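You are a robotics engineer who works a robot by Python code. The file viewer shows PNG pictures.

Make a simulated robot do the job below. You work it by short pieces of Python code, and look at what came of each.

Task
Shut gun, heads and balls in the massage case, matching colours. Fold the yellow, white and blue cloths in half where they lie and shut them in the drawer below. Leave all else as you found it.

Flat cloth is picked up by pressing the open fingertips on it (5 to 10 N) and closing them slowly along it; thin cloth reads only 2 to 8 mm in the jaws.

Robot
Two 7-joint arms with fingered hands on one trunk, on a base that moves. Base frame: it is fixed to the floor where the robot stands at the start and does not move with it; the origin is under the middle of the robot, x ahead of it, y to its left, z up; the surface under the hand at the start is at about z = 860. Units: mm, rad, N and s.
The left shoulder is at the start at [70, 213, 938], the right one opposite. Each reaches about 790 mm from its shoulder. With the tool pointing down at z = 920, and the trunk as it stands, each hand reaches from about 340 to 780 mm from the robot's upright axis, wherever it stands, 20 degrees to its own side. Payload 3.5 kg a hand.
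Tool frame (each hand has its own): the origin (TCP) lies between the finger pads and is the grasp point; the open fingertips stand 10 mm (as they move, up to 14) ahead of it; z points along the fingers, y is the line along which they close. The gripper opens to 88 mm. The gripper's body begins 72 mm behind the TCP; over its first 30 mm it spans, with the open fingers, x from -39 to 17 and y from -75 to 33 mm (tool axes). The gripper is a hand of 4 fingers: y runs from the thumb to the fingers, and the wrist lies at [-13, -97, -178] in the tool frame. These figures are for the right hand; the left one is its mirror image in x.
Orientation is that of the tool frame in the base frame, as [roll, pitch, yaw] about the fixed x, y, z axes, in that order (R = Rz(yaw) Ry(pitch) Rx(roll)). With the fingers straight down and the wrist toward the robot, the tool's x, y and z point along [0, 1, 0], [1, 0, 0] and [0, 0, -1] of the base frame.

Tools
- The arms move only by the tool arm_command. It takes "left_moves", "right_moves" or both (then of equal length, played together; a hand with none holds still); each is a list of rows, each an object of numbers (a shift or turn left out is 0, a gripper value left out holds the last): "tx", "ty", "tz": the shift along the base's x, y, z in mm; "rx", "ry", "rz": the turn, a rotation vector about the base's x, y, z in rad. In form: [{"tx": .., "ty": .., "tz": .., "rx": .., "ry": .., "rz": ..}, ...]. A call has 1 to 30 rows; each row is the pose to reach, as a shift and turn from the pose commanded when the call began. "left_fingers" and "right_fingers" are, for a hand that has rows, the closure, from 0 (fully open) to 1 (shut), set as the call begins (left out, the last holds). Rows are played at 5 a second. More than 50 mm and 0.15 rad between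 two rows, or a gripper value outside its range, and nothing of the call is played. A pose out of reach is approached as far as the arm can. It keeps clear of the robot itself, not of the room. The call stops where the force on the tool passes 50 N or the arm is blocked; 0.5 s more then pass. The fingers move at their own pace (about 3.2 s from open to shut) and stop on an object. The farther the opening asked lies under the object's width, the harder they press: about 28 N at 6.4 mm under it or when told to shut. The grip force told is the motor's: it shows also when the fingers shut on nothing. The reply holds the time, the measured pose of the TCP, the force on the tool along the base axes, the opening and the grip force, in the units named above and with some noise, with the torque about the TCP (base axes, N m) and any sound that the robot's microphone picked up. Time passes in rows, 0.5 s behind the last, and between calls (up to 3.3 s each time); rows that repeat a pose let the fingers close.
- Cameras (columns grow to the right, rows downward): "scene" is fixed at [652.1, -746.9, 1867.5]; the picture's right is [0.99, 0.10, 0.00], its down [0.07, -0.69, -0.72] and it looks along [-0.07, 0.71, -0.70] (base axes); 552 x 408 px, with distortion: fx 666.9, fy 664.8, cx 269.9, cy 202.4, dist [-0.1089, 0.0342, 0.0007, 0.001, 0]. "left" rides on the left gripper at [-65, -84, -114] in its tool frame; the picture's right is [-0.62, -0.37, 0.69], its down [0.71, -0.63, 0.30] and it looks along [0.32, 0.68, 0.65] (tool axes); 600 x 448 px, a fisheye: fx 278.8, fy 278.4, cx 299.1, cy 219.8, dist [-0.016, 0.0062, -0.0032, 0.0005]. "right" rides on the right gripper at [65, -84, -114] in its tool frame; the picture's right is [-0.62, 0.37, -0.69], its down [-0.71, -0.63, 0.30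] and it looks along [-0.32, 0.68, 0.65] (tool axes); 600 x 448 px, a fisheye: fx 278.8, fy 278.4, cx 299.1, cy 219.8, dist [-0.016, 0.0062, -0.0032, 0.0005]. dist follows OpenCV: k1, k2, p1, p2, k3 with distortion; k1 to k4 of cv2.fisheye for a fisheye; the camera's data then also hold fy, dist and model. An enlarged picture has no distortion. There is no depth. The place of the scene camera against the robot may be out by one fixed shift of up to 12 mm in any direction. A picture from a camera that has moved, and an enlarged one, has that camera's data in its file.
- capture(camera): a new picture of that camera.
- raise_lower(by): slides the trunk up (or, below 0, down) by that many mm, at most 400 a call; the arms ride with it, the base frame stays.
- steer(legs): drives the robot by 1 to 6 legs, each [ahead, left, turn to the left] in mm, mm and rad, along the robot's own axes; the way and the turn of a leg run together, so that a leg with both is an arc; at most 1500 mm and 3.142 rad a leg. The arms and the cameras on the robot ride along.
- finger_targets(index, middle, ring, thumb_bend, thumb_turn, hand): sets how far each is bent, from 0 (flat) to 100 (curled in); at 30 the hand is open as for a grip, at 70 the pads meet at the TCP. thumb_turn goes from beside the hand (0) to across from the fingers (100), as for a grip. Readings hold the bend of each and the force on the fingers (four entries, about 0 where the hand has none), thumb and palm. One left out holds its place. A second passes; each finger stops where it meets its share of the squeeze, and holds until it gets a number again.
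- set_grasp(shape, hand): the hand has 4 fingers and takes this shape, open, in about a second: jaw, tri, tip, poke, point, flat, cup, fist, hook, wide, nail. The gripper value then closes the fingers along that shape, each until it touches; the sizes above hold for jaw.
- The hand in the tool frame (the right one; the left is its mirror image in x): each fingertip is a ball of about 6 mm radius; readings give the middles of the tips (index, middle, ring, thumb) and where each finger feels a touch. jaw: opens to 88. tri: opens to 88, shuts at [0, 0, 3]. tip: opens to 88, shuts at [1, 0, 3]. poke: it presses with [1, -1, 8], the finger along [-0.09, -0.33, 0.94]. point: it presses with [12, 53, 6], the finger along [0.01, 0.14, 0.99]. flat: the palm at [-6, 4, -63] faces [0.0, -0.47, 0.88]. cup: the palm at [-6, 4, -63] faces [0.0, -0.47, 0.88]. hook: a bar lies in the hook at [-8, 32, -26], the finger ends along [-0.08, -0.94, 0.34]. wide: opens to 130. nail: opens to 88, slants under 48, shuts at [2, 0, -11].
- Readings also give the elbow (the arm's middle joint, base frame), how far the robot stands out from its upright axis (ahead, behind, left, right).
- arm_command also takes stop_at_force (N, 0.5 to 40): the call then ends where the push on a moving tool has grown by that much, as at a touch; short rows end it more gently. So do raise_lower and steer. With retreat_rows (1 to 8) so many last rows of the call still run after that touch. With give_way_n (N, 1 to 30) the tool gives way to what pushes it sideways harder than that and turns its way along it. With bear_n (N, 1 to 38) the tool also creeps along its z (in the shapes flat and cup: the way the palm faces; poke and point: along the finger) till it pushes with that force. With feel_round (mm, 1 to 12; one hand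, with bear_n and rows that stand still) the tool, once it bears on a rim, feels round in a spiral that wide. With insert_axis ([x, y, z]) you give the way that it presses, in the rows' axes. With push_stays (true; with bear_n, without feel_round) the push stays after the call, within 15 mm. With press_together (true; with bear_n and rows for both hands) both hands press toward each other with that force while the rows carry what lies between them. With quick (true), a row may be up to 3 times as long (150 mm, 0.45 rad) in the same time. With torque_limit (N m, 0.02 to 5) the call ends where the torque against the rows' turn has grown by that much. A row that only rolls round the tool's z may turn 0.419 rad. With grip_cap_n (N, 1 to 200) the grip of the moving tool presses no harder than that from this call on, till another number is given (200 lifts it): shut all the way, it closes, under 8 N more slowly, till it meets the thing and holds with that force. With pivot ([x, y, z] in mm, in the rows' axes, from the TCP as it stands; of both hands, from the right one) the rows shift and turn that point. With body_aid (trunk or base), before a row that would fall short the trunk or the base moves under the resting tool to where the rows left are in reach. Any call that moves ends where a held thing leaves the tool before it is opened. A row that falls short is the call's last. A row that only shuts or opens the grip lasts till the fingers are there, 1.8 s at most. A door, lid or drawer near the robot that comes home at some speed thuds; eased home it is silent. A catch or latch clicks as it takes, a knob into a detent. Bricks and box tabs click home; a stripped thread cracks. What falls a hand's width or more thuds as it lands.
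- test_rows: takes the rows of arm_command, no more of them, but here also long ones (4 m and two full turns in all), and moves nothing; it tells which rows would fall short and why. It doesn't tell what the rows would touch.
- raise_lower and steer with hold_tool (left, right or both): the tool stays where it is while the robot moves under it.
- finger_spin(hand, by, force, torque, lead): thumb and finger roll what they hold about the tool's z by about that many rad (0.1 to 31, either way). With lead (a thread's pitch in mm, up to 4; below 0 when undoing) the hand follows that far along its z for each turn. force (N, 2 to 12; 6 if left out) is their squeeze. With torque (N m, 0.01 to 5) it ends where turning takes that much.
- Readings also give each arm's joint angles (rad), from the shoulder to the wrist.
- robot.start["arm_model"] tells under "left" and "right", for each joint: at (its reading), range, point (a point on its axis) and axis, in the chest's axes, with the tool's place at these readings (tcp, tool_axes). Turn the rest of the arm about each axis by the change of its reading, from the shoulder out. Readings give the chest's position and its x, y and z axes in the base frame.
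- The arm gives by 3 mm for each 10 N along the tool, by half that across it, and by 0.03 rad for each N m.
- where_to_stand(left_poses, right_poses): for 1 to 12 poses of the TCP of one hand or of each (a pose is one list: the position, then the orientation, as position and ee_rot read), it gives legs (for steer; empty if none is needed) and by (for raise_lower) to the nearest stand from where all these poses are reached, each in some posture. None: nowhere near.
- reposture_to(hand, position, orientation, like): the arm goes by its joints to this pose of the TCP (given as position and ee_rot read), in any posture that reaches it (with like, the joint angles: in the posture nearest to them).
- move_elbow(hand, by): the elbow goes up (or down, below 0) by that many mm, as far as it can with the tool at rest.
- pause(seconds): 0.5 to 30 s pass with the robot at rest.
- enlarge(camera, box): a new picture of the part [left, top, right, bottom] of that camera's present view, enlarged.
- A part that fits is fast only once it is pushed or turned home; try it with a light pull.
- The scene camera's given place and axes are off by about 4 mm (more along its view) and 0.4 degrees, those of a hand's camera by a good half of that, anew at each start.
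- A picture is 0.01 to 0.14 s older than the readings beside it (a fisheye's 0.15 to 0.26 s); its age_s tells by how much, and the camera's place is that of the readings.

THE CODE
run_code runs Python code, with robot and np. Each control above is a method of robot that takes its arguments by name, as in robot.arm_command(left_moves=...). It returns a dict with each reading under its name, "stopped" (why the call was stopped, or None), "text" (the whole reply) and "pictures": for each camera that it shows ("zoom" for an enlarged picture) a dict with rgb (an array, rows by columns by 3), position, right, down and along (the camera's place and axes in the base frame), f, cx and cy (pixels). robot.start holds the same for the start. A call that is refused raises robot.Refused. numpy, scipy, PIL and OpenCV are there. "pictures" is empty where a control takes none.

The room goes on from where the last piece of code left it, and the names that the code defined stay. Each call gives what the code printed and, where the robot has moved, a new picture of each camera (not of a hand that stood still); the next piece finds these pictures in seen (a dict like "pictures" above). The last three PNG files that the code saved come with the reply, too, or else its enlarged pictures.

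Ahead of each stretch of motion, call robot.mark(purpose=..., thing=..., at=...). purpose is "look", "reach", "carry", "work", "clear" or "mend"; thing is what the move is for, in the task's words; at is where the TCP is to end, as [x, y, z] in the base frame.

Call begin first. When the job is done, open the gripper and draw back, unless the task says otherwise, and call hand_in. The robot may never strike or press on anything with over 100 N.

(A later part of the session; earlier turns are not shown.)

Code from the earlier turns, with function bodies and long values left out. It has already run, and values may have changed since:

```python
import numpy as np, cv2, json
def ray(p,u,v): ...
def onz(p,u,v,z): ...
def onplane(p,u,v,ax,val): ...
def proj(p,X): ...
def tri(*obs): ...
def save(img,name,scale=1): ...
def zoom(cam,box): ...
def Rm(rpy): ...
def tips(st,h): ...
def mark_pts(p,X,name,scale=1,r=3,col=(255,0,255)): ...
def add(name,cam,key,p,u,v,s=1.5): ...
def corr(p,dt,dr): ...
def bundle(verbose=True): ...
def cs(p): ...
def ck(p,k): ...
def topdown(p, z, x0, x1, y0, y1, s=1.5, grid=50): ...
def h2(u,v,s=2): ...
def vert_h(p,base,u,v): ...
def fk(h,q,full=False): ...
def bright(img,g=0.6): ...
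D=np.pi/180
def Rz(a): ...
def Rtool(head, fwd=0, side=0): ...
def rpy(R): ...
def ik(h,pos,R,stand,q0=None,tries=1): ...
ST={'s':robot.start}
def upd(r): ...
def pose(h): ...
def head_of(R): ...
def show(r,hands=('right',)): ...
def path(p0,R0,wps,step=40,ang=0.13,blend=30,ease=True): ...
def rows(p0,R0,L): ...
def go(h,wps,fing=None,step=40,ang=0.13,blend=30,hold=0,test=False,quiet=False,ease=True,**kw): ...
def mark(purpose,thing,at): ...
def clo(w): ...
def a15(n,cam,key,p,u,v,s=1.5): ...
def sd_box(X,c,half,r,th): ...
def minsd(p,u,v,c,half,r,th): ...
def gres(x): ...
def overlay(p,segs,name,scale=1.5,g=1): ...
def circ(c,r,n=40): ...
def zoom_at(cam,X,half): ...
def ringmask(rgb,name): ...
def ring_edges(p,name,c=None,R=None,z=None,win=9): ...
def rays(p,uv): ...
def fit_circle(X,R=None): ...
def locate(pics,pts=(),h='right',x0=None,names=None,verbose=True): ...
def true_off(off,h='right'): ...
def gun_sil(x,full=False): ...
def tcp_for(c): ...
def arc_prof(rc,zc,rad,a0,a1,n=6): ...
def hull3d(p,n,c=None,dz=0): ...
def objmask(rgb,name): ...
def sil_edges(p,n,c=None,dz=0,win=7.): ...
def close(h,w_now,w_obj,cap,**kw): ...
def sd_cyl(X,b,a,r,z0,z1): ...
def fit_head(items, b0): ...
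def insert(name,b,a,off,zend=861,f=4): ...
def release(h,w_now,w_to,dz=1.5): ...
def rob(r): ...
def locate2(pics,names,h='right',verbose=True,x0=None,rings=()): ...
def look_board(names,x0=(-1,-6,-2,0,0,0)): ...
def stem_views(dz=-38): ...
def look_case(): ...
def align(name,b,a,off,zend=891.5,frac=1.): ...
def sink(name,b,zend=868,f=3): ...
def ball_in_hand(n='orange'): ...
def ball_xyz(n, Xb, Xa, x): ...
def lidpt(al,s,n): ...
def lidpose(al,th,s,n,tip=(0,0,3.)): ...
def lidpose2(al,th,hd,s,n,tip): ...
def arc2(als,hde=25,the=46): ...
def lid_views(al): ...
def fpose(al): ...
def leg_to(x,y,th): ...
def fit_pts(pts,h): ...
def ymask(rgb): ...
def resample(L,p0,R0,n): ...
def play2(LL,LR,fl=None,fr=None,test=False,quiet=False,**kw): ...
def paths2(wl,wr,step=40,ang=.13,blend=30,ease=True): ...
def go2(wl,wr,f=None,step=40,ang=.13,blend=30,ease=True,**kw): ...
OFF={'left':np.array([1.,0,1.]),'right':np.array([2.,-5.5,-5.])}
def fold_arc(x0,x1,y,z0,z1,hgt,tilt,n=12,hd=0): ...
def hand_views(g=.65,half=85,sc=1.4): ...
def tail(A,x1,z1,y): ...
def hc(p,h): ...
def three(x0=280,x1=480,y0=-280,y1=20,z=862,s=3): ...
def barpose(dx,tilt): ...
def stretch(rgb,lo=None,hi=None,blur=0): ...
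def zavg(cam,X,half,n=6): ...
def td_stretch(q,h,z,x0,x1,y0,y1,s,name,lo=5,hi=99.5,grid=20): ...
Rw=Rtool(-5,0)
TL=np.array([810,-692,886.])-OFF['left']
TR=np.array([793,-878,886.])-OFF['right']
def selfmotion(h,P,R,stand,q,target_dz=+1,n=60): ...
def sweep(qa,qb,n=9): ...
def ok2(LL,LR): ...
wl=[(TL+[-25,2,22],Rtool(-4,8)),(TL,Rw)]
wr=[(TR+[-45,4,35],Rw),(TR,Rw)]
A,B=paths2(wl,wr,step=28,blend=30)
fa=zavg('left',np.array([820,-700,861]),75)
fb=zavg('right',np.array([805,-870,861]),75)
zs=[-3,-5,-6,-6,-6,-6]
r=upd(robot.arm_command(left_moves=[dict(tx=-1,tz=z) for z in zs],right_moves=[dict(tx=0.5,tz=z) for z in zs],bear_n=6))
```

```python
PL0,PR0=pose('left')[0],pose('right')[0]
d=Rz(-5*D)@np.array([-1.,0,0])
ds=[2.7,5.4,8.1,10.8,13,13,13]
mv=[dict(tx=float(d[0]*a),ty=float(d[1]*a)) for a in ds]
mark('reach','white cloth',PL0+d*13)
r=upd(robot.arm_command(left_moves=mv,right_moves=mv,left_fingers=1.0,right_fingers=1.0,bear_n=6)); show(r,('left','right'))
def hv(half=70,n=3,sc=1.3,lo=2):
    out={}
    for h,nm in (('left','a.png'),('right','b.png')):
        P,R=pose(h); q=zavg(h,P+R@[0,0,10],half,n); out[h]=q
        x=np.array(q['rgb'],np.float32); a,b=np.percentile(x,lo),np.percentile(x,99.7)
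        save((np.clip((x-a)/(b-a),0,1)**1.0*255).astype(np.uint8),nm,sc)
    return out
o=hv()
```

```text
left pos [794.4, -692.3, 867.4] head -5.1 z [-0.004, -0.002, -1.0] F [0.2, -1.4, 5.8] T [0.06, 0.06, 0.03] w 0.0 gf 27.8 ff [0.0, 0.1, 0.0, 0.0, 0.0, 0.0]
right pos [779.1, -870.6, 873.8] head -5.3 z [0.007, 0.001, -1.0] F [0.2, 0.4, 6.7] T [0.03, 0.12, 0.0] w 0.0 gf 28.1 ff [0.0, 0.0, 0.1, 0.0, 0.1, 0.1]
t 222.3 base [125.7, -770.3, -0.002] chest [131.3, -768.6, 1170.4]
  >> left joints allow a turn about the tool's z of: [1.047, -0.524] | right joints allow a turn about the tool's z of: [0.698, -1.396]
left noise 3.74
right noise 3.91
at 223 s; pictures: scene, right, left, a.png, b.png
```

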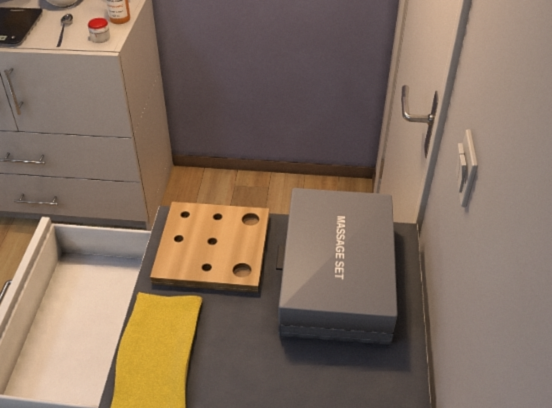

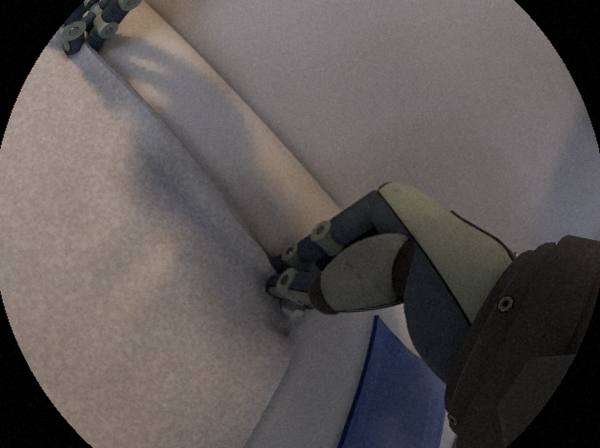

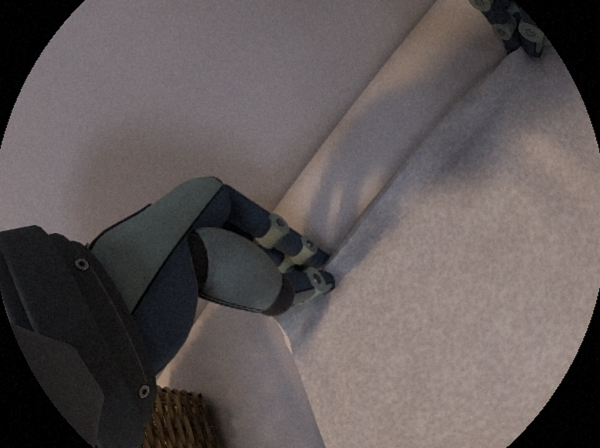

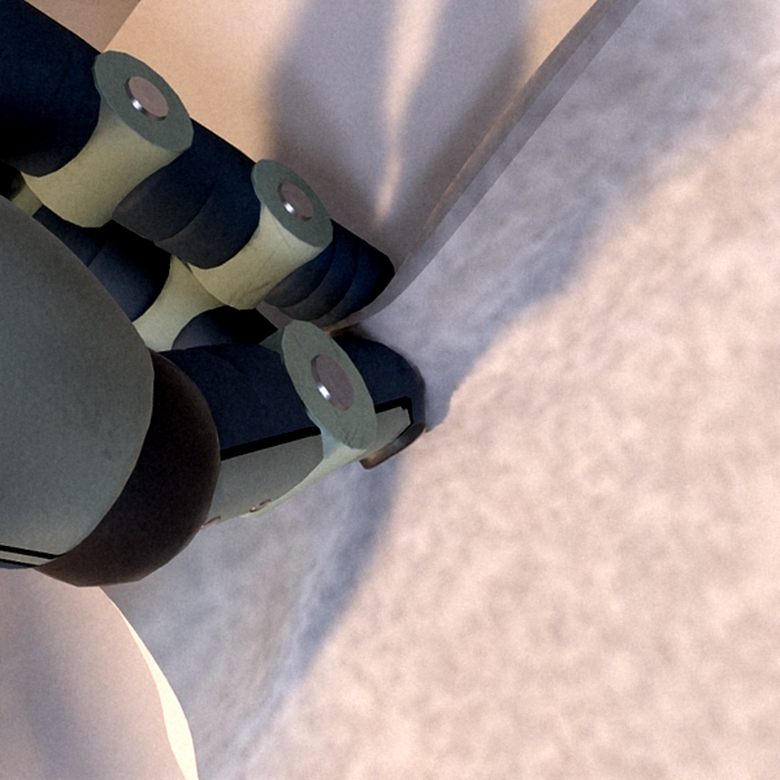

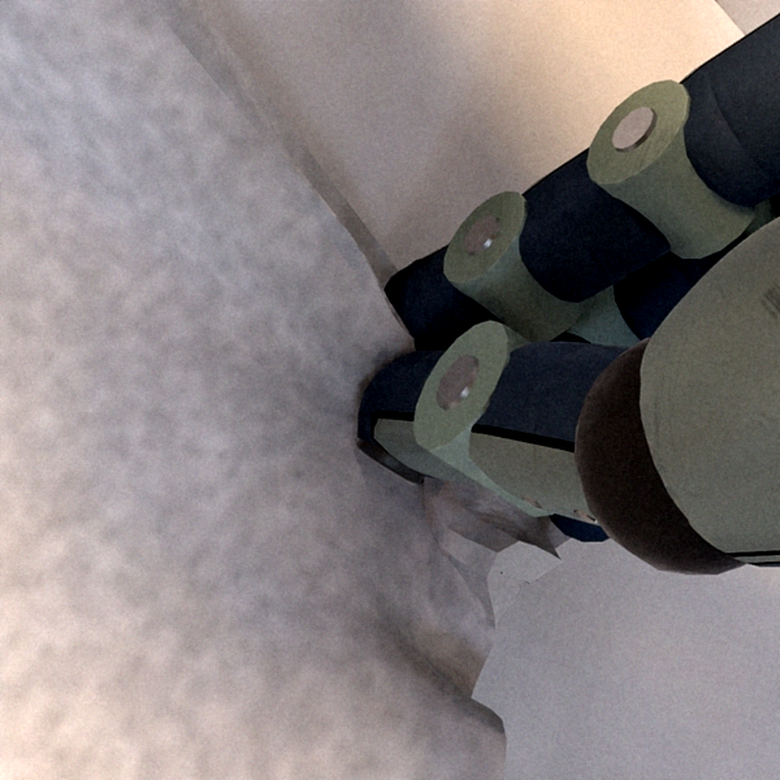

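```python
def arc(P0,P1,hgt,tilt,hd0,hd1,n=12):
    out=[]
    for t in np.linspace(0,1,n+1)[1:]:
        a=np.pi*t; u=(1-np.cos(a))/2
        P=P0*(1-u)+P1*u; P[2]=P0[2]+(P1[2]-P0[2])*t+hgt*np.sin(a)
        out.append((P,Rtool(hd0+(hd1-hd0)*t,tilt*(3*t*t-2*t**3))))
    return out
PL0,PR0=pose('left')[0],pose('right')[0]
PL1=np.array([605,-671,878.5])-OFF['left']; PR1=np.array([590,-857.5,877.])-OFF['right']
AL=arc(PL0,PL1,60,28,-5,-5); AR=arc(PR0,PR1,60,28,-5,-5)
print(PL1,PR1,ok2(AL,AR))
if ok2(AL,AR):
    mark('work','white cloth',PL1)
    r=play2(AL[:4],AR[:4])
    o=hv(110)
```

```text
right hand would fall short: row 10, 11, 12 (row 10: the arm would meet the robot's body; short by 6.0 mm and 0.017 rad; another posture of the arm reaches the last pose; with body_aid the robot looks for a place from which the rows are in reach)
left fingertips at the last pose, as now bent (base frame): [[606.0, -676.0, 871.0], [605.0, -662.0, 871.0], [602.0, -647.0, 872.0], [596.0, -670.0, 866.0]]
right fingertips at the last pose, as now bent (base frame): [[592.0, -847.0, 877.0], [589.0, -862.0, 877.0], [584.0, -876.0, 878.0], [582.0, -851.0, 873.0]]
[ 603. -671.  876.] [ 588. -852.  882.] False
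right hand would fall short: row 10, 11, 12 (row 10: the arm would meet the robot's body; short by 6.0 mm and 0.017 rad; another posture of the arm reaches the last pose; with body_aid the robot looks for a place from which the rows are in reach)
left fingertips at the last pose, as now bent (base frame): [[606.0, -676.0, 871.0], [605.0, -662.0, 871.0], [602.0, -647.0, 872.0], [596.0, -670.0, 866.0]]
right fingertips at the last pose, as now bent (base frame): [[592.0, -847.0, 877.0], [589.0, -862.0, 877.0], [584.0, -876.0, 878.0], [582.0, -851.0, 873.0]]
at 223 s; pictures: scene
```

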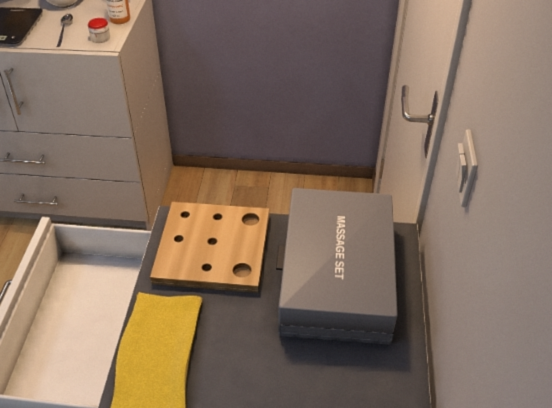

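```python
def ok2(LL,LR,v=True):
    (pl,Rl),(pr,Rr)=pose('left'),pose('right')
    idx=np.unique(np.linspace(0,len(LL)-1,min(30,len(LL))).round().astype(int))
    t=robot.test_rows(left_moves=rows(pl,Rl,[LL[i] for i in idx]),right_moves=rows(pr,Rr,[LR[i] for i in idx]))['text']
    good='fall short' not in t
    if not good and v: print(' | '.join(l for l in t.split('\n') if 'fingertips at' not in l))
    return good
for tl_,hr_ in ((28,0),(20,-5),(20,0),(12,-5),(12,0),(0,-5)):
    AL=arc(PL0,PL1,60,tl_,-5,-5); AR=arc(PR0,PR1,60,tl_,-5,hr_)
    AL2=AL+[(PL1+[-25,0,35],Rtool(-5,tl_*.5))]; AR2=AR+[(PR1+[-25,0,35],Rtool(hr_,tl_*.5))]
    print(tl_,hr_,ok2(AL2,AR2))
```

```text
right hand would fall short: row 11, 12 (row 11: the arm would meet the robot's body; short by 15.0 mm and 0.017 rad; another posture of the arm reaches the last pose; with body_aid the robot looks for a place from which the rows are in reach)
28 0 False
20 -5 True
20 0 True
12 -5 True
12 0 True
0 -5 True
at 223 s; pictures: scene
```

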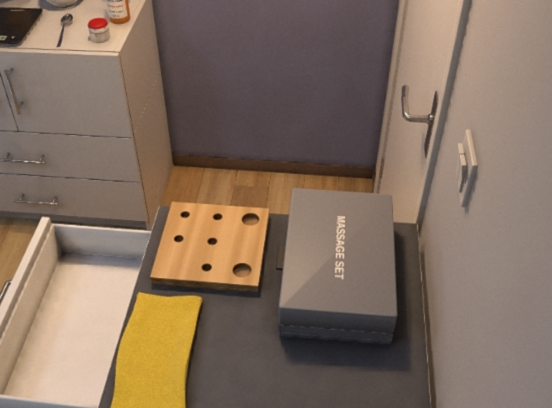

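```python
AL=arc(PL0,PL1+[0,0,1],60,18,-5,-5); AR=arc(PR0,PR1+[0,0,1],60,18,-5,-5)
mark('work','white cloth',PL1)
r=play2(AL[:4],AR[:4])
o=hv(130)
print(r['left_elbow'],r['right_elbow'])
```

```text
left pos [746.2, -685.5, 919.4] head -5.1 z [0.082, -0.005, -0.997] F [-0.3, -0.5, 0.4] T [0.02, 0.02, 0.01] w 0.0 gf 27.7 ff [0.0, 0.0, 0.1, 0.0, 0.0, 0.0]
right pos [730.6, -866.6, 925.7] head -4.7 z [0.076, -0.01, -0.997] F [0.4, 0.3, -0.1] T [0.02, 0.02, 0.0] w 0.0 gf 27.7 ff [0.0, 0.0, 0.0, 0.0, 0.1, 0.1]
t 223.9 base [125.7, -770.3, -0.002] chest [132.9, -768.4, 1170.1]
  >> left joints allow a turn about the tool's z of: [1.92, -0.873] | right joints allow a turn about the tool's z of: [1.047, -2.269]
left noise 3.71
right noise 4.07
[478.9, -480.0, 1230.0] [455.0, -964.3, 1316.9]
at 224 s; pictures: scene, right, left, a.png, b.png
```

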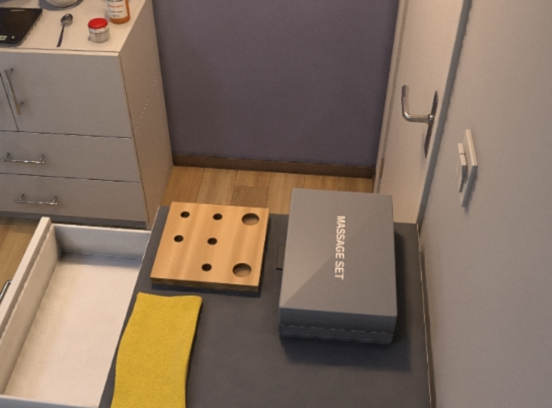

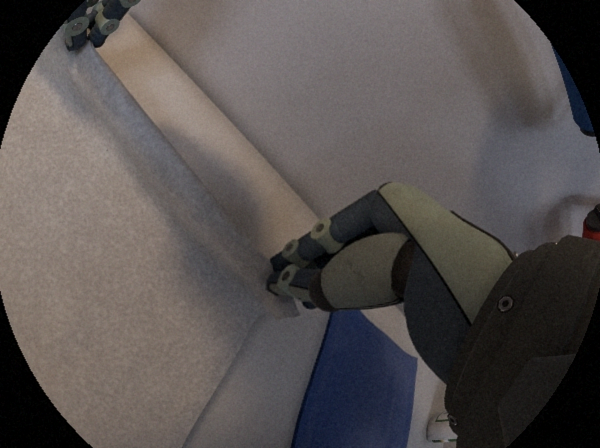

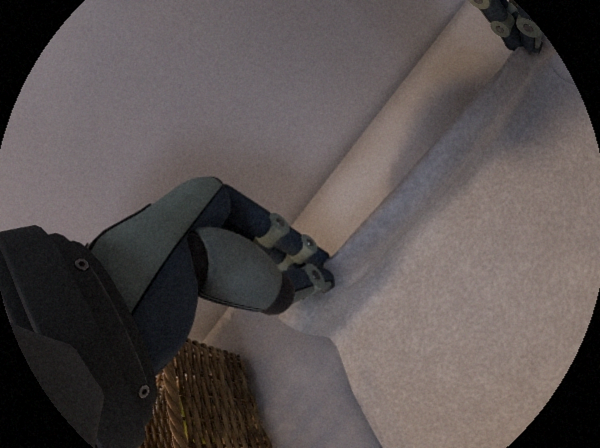

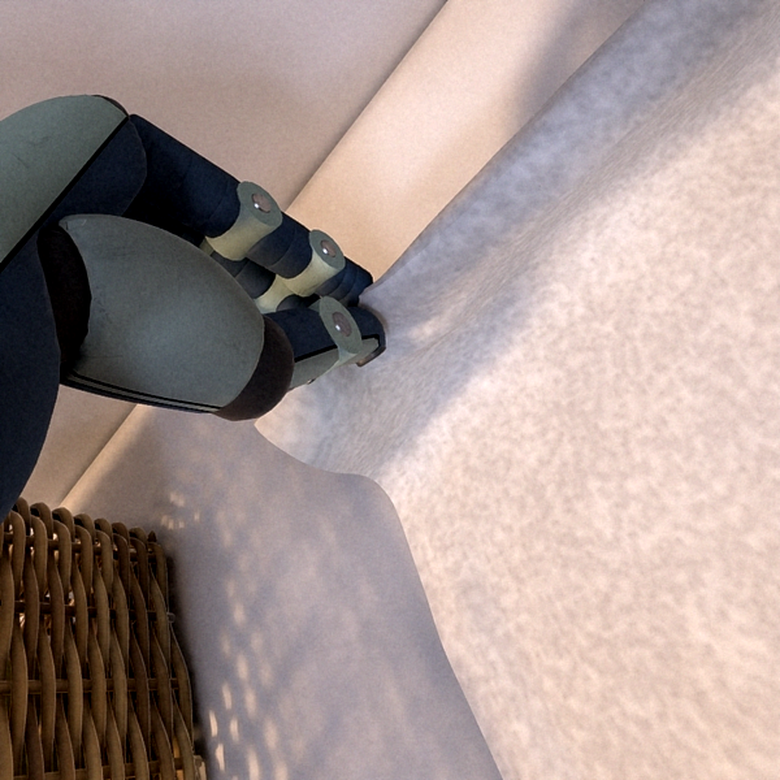

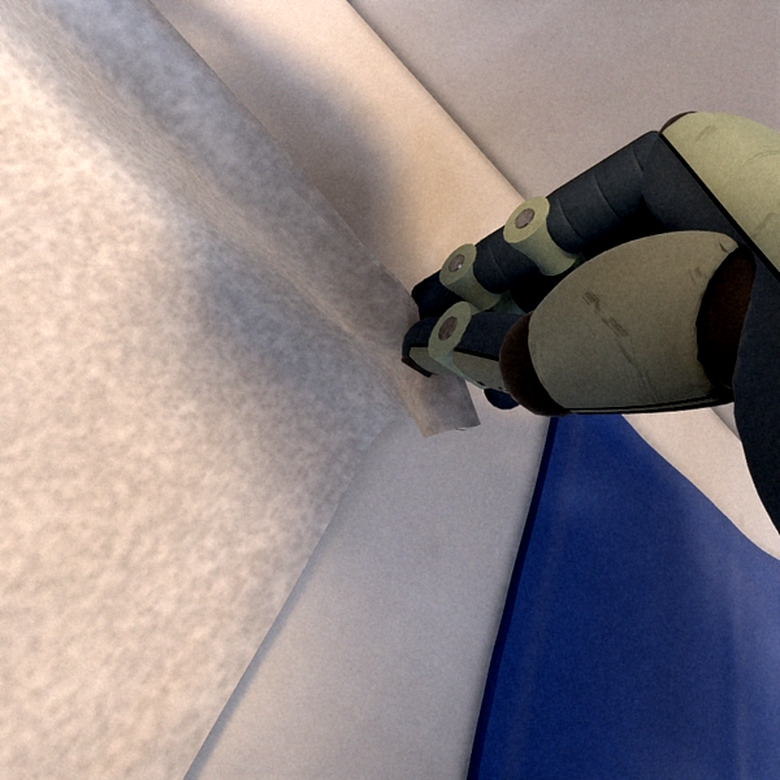

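```python
r=play2(AL[4:],AR[4:])
robot.pause(seconds=0.5)
o=hv(130)
print(r['left_elbow'],r['right_elbow'])
```

```text
left pos [602.7, -670.2, 876.9] head -4.9 z [0.307, -0.026, -0.951] F [-0.4, -1.2, 2.0] T [0.04, 0.06, 0.04] w 0.0 gf 27.8 ff [0.0, 0.0, 0.1, 0.0, 0.1, 0.0]
right pos [587.8, -851.7, 882.9] head -5.2 z [0.307, -0.025, -0.951] F [0.4, 1.6, 1.0] T [-0.07, 0.08, -0.07] w 0.0 gf 27.9 ff [0.0, 0.1, 0.0, 0.0, 0.0, 0.0]
t 226.6 base [125.7, -770.3, -0.002] chest [131.5, -768.0, 1168.5]
  >> left joints allow a turn about the tool's z of: [0.0, 0.0] | right joints allow a turn about the tool's z of: [0.698, -0.175]
left noise 3.99
right noise 5.87
[477.1, -459.9, 1201.7] [456.0, -885.1, 1278.1]
at 227 s; pictures: scene, right, left, a.png, b.png
```

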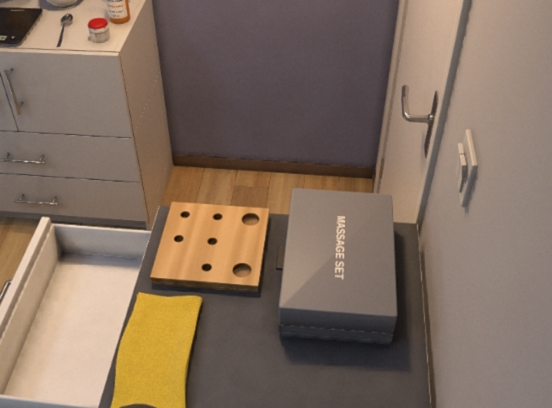

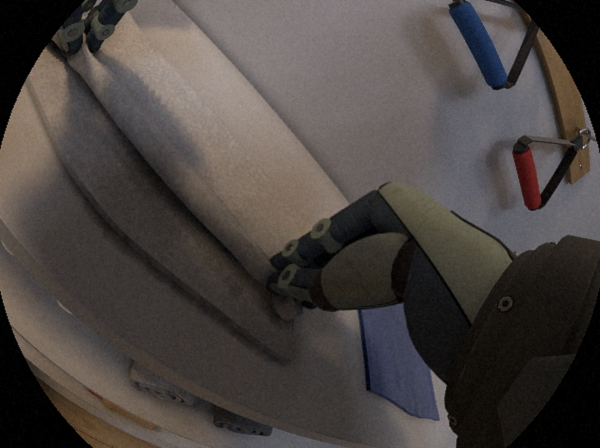

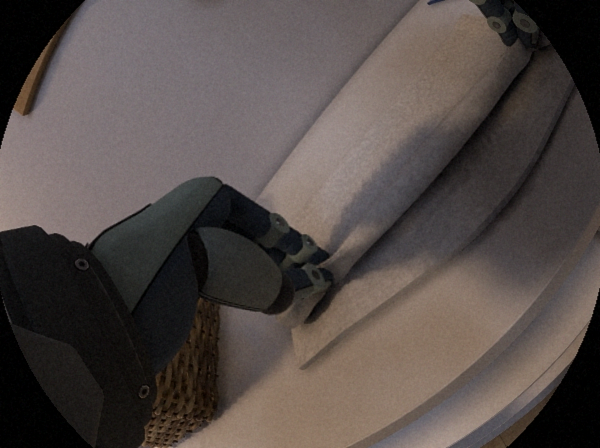

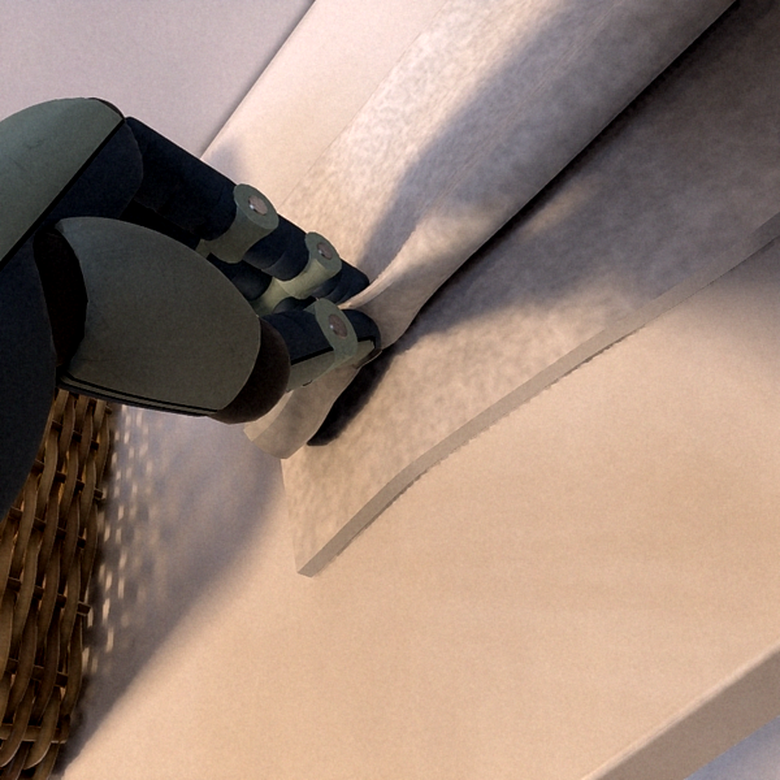

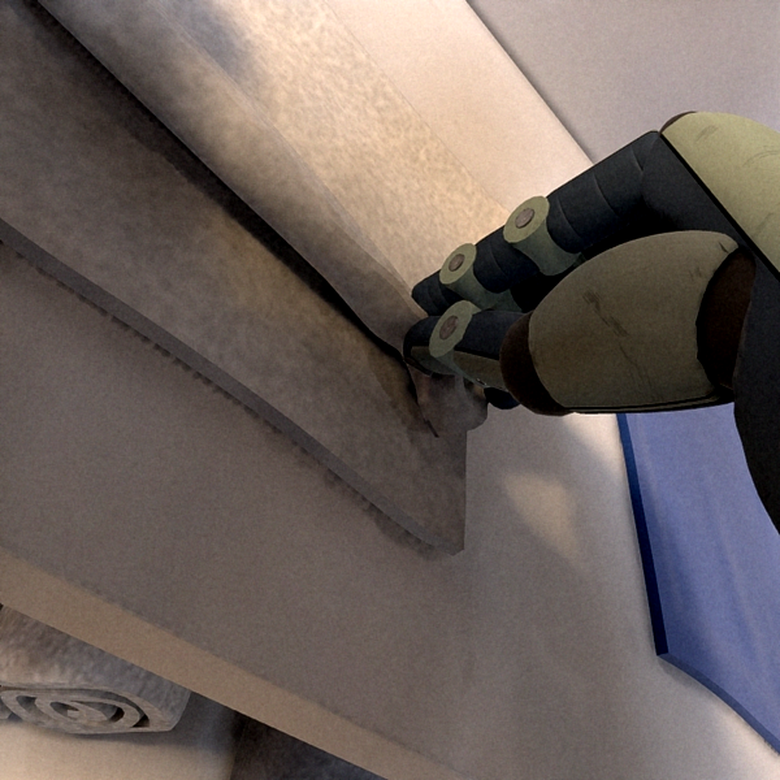

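```python
qa_=zavg('left',np.array([640,-760,868]),140,5); qb_=zavg('right',np.array([630,-780,868]),140,5)
td_stretch(qa_,'left',868,520,760,-920,-610,3.2,'a.png',8); td_stretch(qb_,'right',868,520,760,-920,-610,3.2,'b.png',8)
print(qa_['position'],qb_['position'])
```

```text
left noise 3.69
right noise 4.1
[ 483.8 -725.3  958.9] [ 479.3 -775.7  965.7]
at 227 s; pictures: a.png, b.png
```

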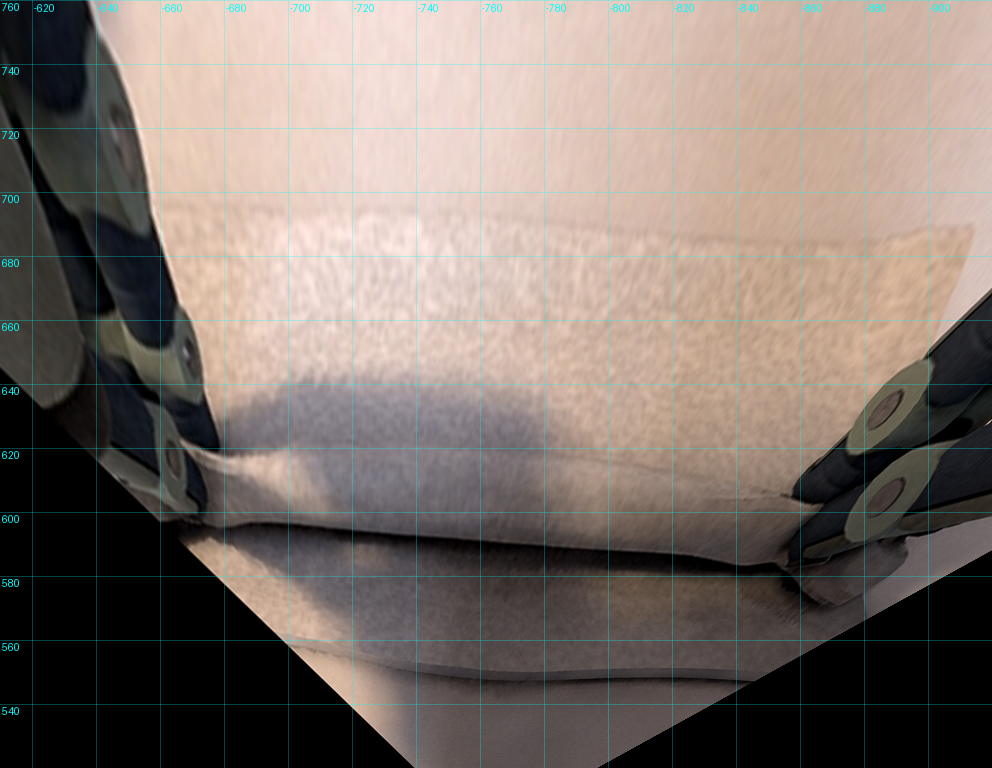

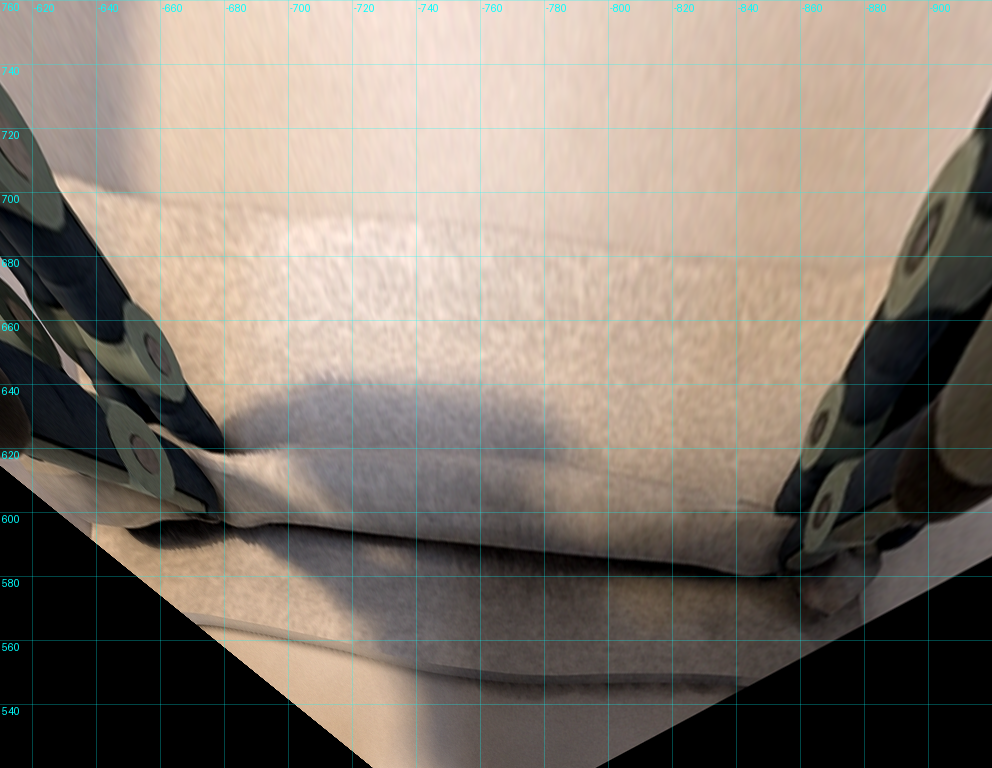

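```python
pl0,Rl0=pose('left'); pr0,Rr0=pose('right')
seq=[(0,2,18),(-2,4,18),(-5,7,17),(-9,10,16),(-14,14,14),(-21,20,11),(-28,30,7),(-32,44,3),(-33,58,0),(-33,66,0)]
A=[(pl0+Rz(-5*D)@[a,0,b],Rtool(-5,c)) for a,b,c in seq]; B=[(pr0+Rz(-5*D)@[a,0,b],Rtool(-5,c)) for a,b,c in seq]
if ok2(A,B):
    mark('clear','white cloth',A[-1][0])
    r=play2(A,B,clo(40),clo(40))
    robot.pause(seconds=0.5)
    qa_=zavg('left',np.array([630,-760,868]),140,5); qb_=zavg('right',np.array([620,-780,868]),140,5)
    td_stretch(qa_,'left',864,520,760,-920,-610,3.2,'a.png',8); td_stretch(qb_,'right',864,520,760,-920,-610,3.2,'b.png',8)
    print(r['left_elbow'],r['right_elbow'])
```

```text
left pos [569.2, -668.4, 942.8] head -5.0 z [0.0, -0.0, -1.0] F [-0.2, -0.5, 0.1] T [0.07, 0.0, 0.03] w 40.4 gf 0.0 ff [0.1, 0.0, 0.0, 0.0, 0.0, 0.1]
right pos [555.4, -849.5, 948.8] head -4.9 z [0.007, -0.001, -1.0] F [0.2, -0.2, 0.2] T [0.01, 0.04, 0.01] w 40.8 gf 0.0 ff [0.1, 0.0, 0.0, 0.0, 0.0, 0.0]
t 229.5 base [125.7, -770.3, -0.002] chest [131.4, -768.2, 1168.5]
  >> left joints allow a turn about the tool's z of: [3.316, -0.698] | right joints allow a turn about the tool's z of: [1.047, -3.491]
left noise 3.75
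right noise 3.61
[450.0, -444.1, 1280.1] [421.0, -984.9, 1363.0]
at 230 s; pictures: scene, right, left, a.png, b.png
```

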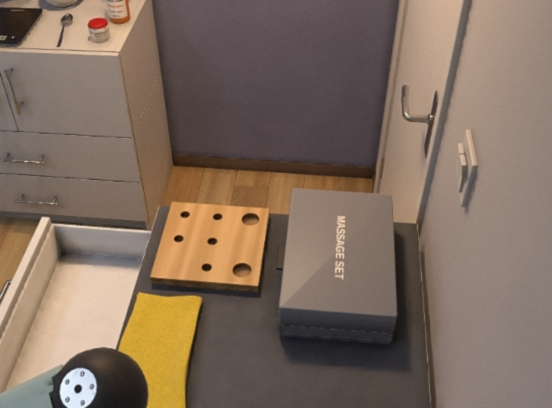

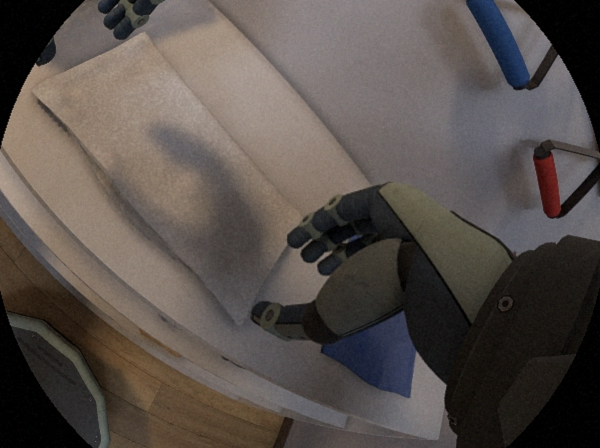

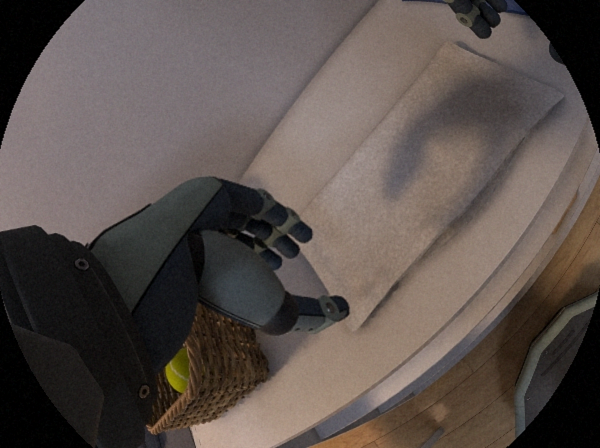

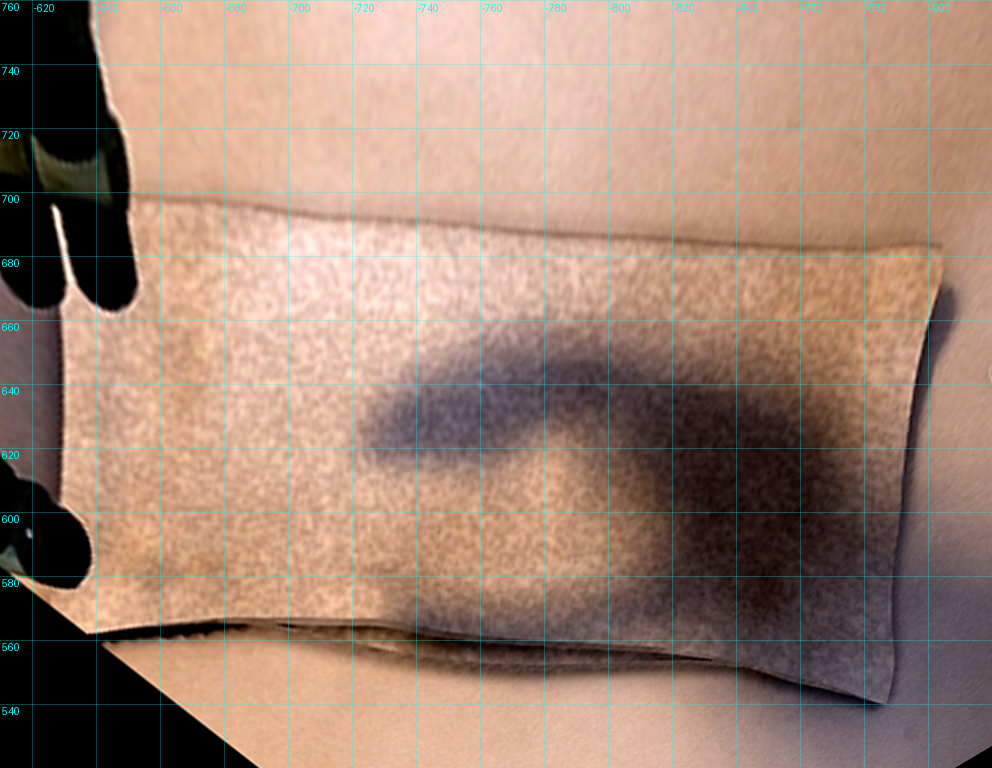

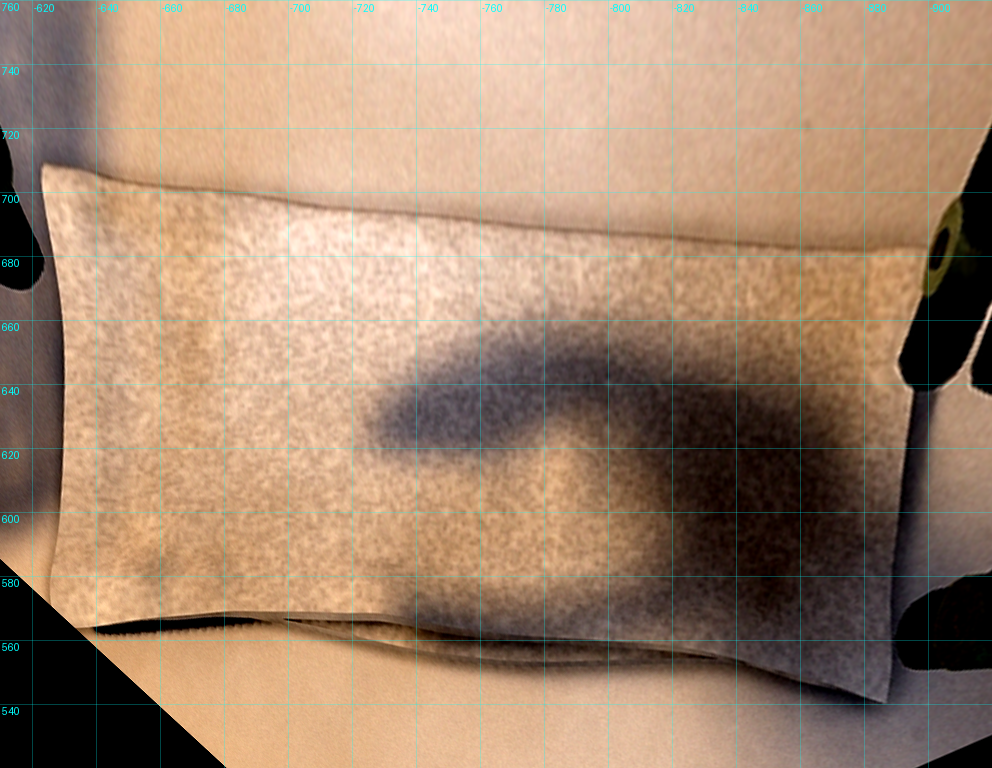

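```python
mark('reach','blue cloth',[569,-1010,943])
r=upd(robot.steer(legs=[leg_to(125,-1112,0)])); show(r,('left','right'))
robot.pause(seconds=0.5)
qa_=zavg('left',np.array([680,-1110,861]),150,3); qb_=zavg('right',np.array([680,-1110,861]),150,3)
td_stretch(qa_,'left',861,520,880,-1270,-950,2.8,'a.png',2); td_stretch(qb_,'right',861,520,880,-1270,-950,2.8,'b.png',2)
```

```text
left pos [568.1, -1030.1, 943.3] head -5.3 z [0.001, 0.005, -1.0] F [-0.1, -0.8, 0.3] T [0.09, 0.01, 0.05] w 40.4 gf 0.0 ff [0.0, 0.0, 0.0, 0.0, 0.0, 0.0]
right pos [552.6, -1211.4, 948.3] head -5.3 z [0.006, 0.003, -1.0] F [0.2, -0.2, 0.2] T [0.01, 0.03, 0.0] w 40.8 gf 0.0 ff [0.1, 0.0, 0.0, 0.0, 0.0, 0.1]
t 232.3 base [123.1, -1126.8, -0.01] chest [129.5, -1129.3, 1168.7]
left noise 3.69
right noise 4.47
at 233 s; pictures: scene, right, left, a.png, b.png
```

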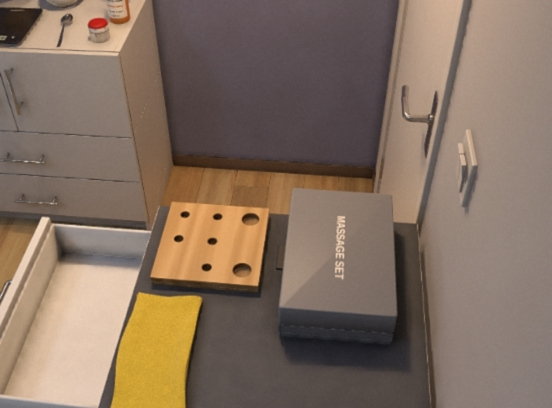

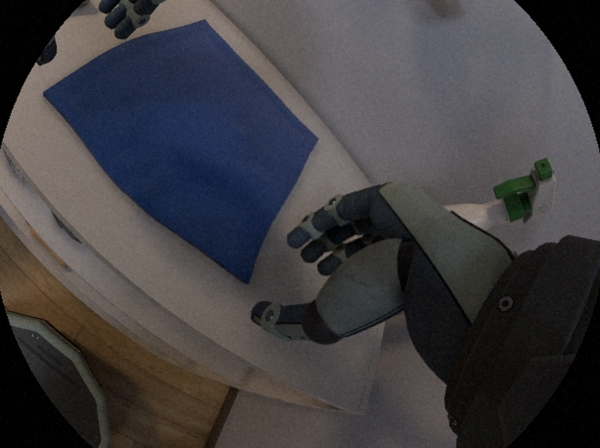

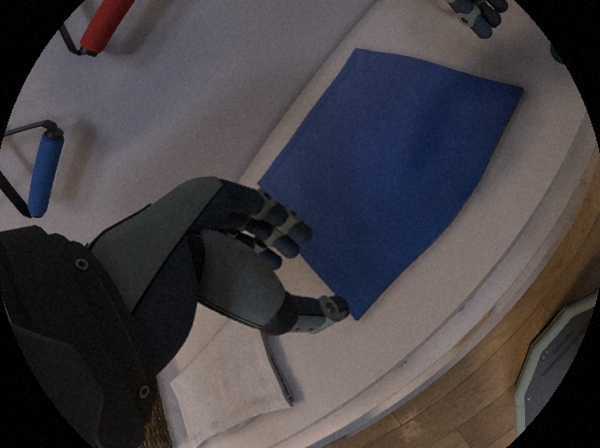

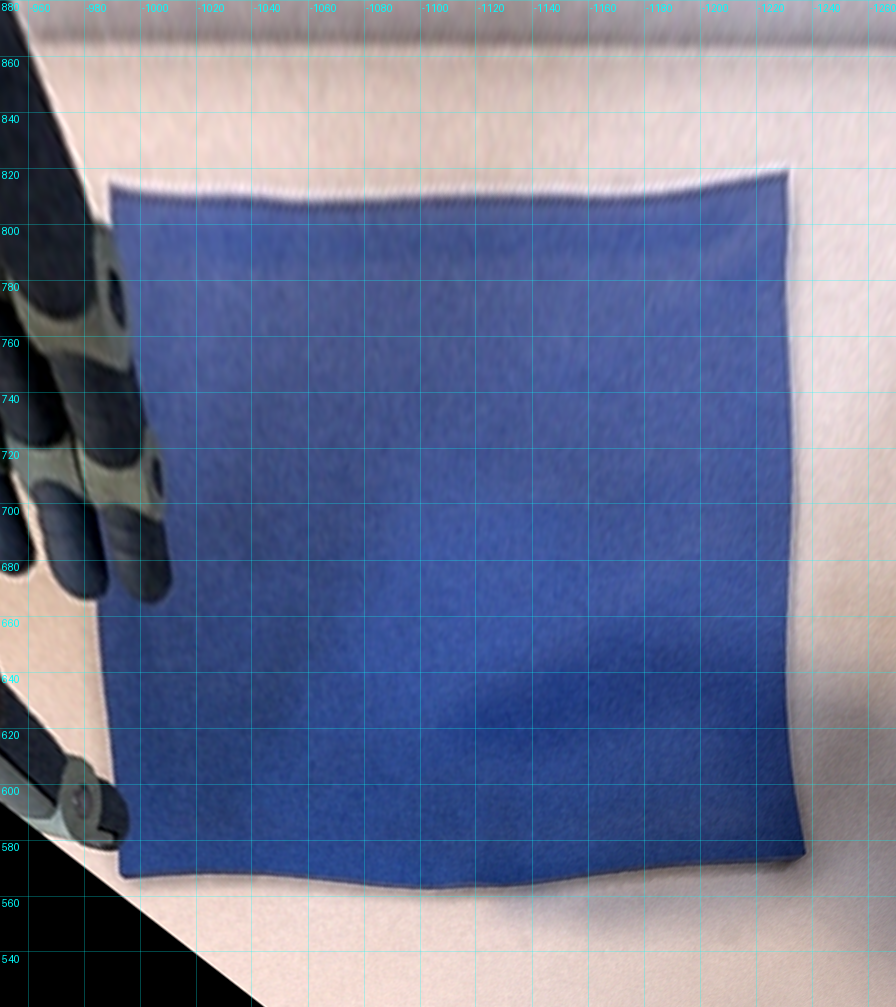

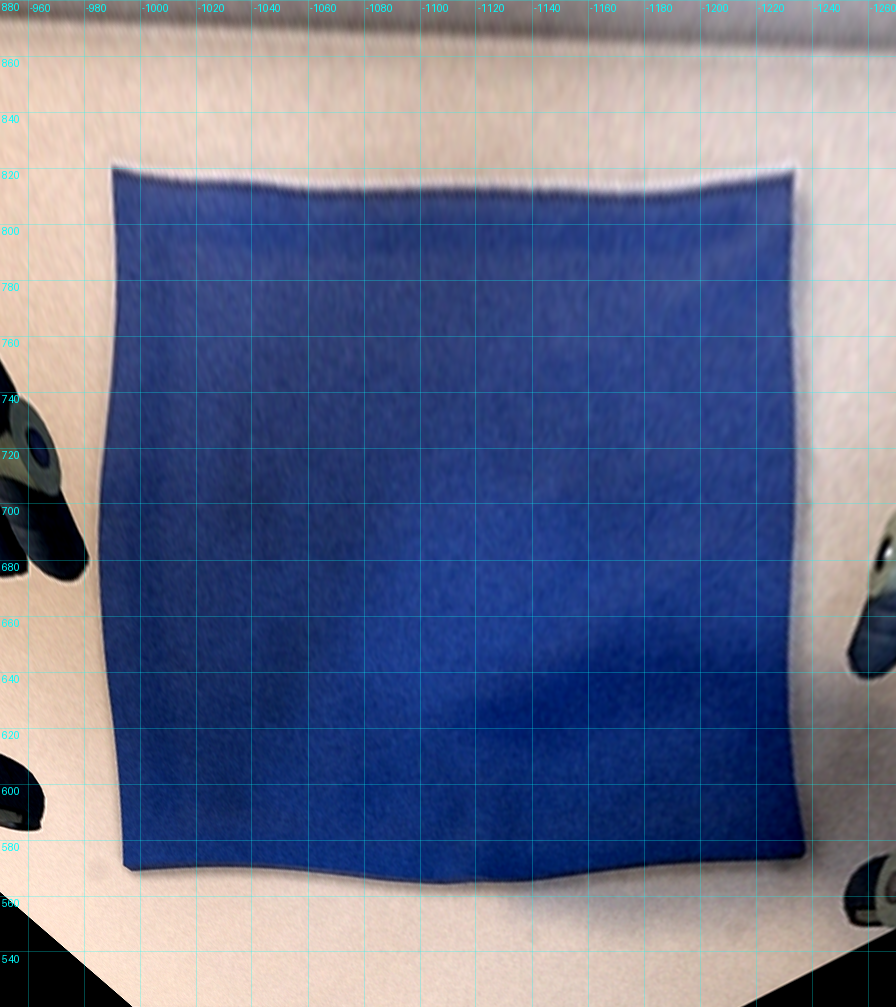

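```python
pr=hc(robot.capture(camera='right')['pictures']['right'],'right')
for uv in [(497,188),(545,165),(505,212),(450,210)]:
    print(uv,[onplane(pr,*uv,0,x).round().tolist() for x in (680,740,800)])
Rb_=Rtool(0.5,0)
TL=np.array([793,-1027,884.])-OFF['left']; TR=np.array([794,-1198,884.])-OFF['right']
wl=[(TL+[-50,0,40],Rb_),(TL,Rb_)]; wr=[(TR+[-50,0,40],Rb_),(TR,Rb_)]
A,B=paths2(wl,wr,step=36,blend=35)
PL1=np.array([569+38,-1030,879.5])-OFF['left']; PR1=np.array([573+38,-1202,878.])-OFF['right']
AL=arc(TL+[-13,0,-14],PL1,57,18,0.5,0.5); AR=arc(TR+[-13,0,-15],PR1,57,18,0.5,0.5)
print(len(A),ok2(A+AL,B+AR))
```

```text
(497, 188) [[680.0, -1314.0, 1057.0], [740.0, -1365.0, 1057.0], [800.0, -1416.0, 1057.0]]
(545, 165) [[680.0, -1310.0, 1109.0], [740.0, -1360.0, 1125.0], [800.0, -1410.0, 1140.0]]
(505, 212) [[680.0, -1346.0, 1057.0], [740.0, -1406.0, 1058.0], [800.0, -1466.0, 1058.0]]
(450, 210) [[680.0, -1319.0, 1006.0], [740.0, -1371.0, 991.0], [800.0, -1424.0, 976.0]]
9 True
at 233 s; pictures: scene
```

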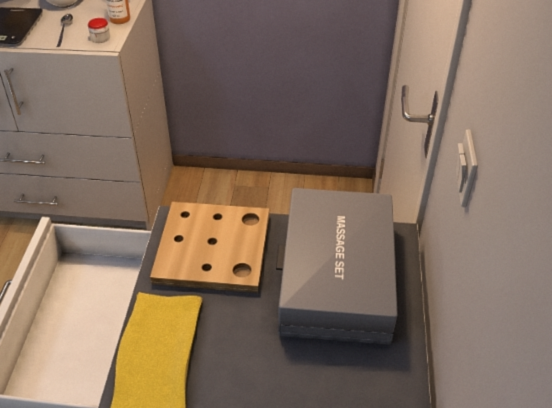

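```python
mark('reach','blue cloth',TL)
r=play2(A,B,clo(27),clo(27))
print(r['left_elbow'],r['right_elbow'])
robot.pause(seconds=0.5)
fa=zavg('left',np.array([805,-1030,861]),75,2); fb=zavg('right',np.array([805,-1195,861]),75,2)
td_stretch(fa,'left',861,750,860,-1090,-970,7,'a.png',2,grid=10); td_stretch(fb,'right',861,750,860,-1250,-1130,7,'b.png',2,grid=10)
print(tips(ST['s'],'left').round(1)+OFF['left']); print(tips(ST['s'],'right').round(1)+OFF['right'])
```

```text
left pos [791.0, -1024.1, 881.6] head 0.3 z [0.0, -0.002, -1.0] F [-0.3, -0.7, 0.5] T [0.09, 0.01, 0.04] w 27.2 gf 0.1 ff [0.0, 0.0, 0.0, 0.0, 0.0, 0.0]
right pos [791.6, -1189.3, 889.1] head 0.5 z [0.002, -0.003, -1.0] F [0.2, 0.0, 0.2] T [0.0, 0.03, 0.02] w 24.8 gf 0.1 ff [0.0, 0.0, 0.0, 0.1, 0.1, 0.2]
t 235.1 base [123.1, -1126.8, -0.01] chest [130.6, -1125.0, 1168.7]
  >> left joints allow a turn about the tool's z of: [1.222, -0.698] | right joints allow a turn about the tool's z of: [0.524, -1.222]
[490.0, -874.9, 1201.1] [481.9, -1310.0, 1235.1]
left noise 4.39
right noise 3.72
[[  812.2 -1028.9   880.7]
 [  811.5 -1014.9   880.5]
 [  812.4 -1001.3   884.3]
 [  772.6 -1023.8   881.6]]
[[  813.  -1189.6   881.5]
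 [  812.3 -1203.9   881.1]
 [  814.3 -1217.    884. ]
 [  773.4 -1195.3   881.5]]
at 236 s; pictures: scene, right, left, a.png, b.png
```

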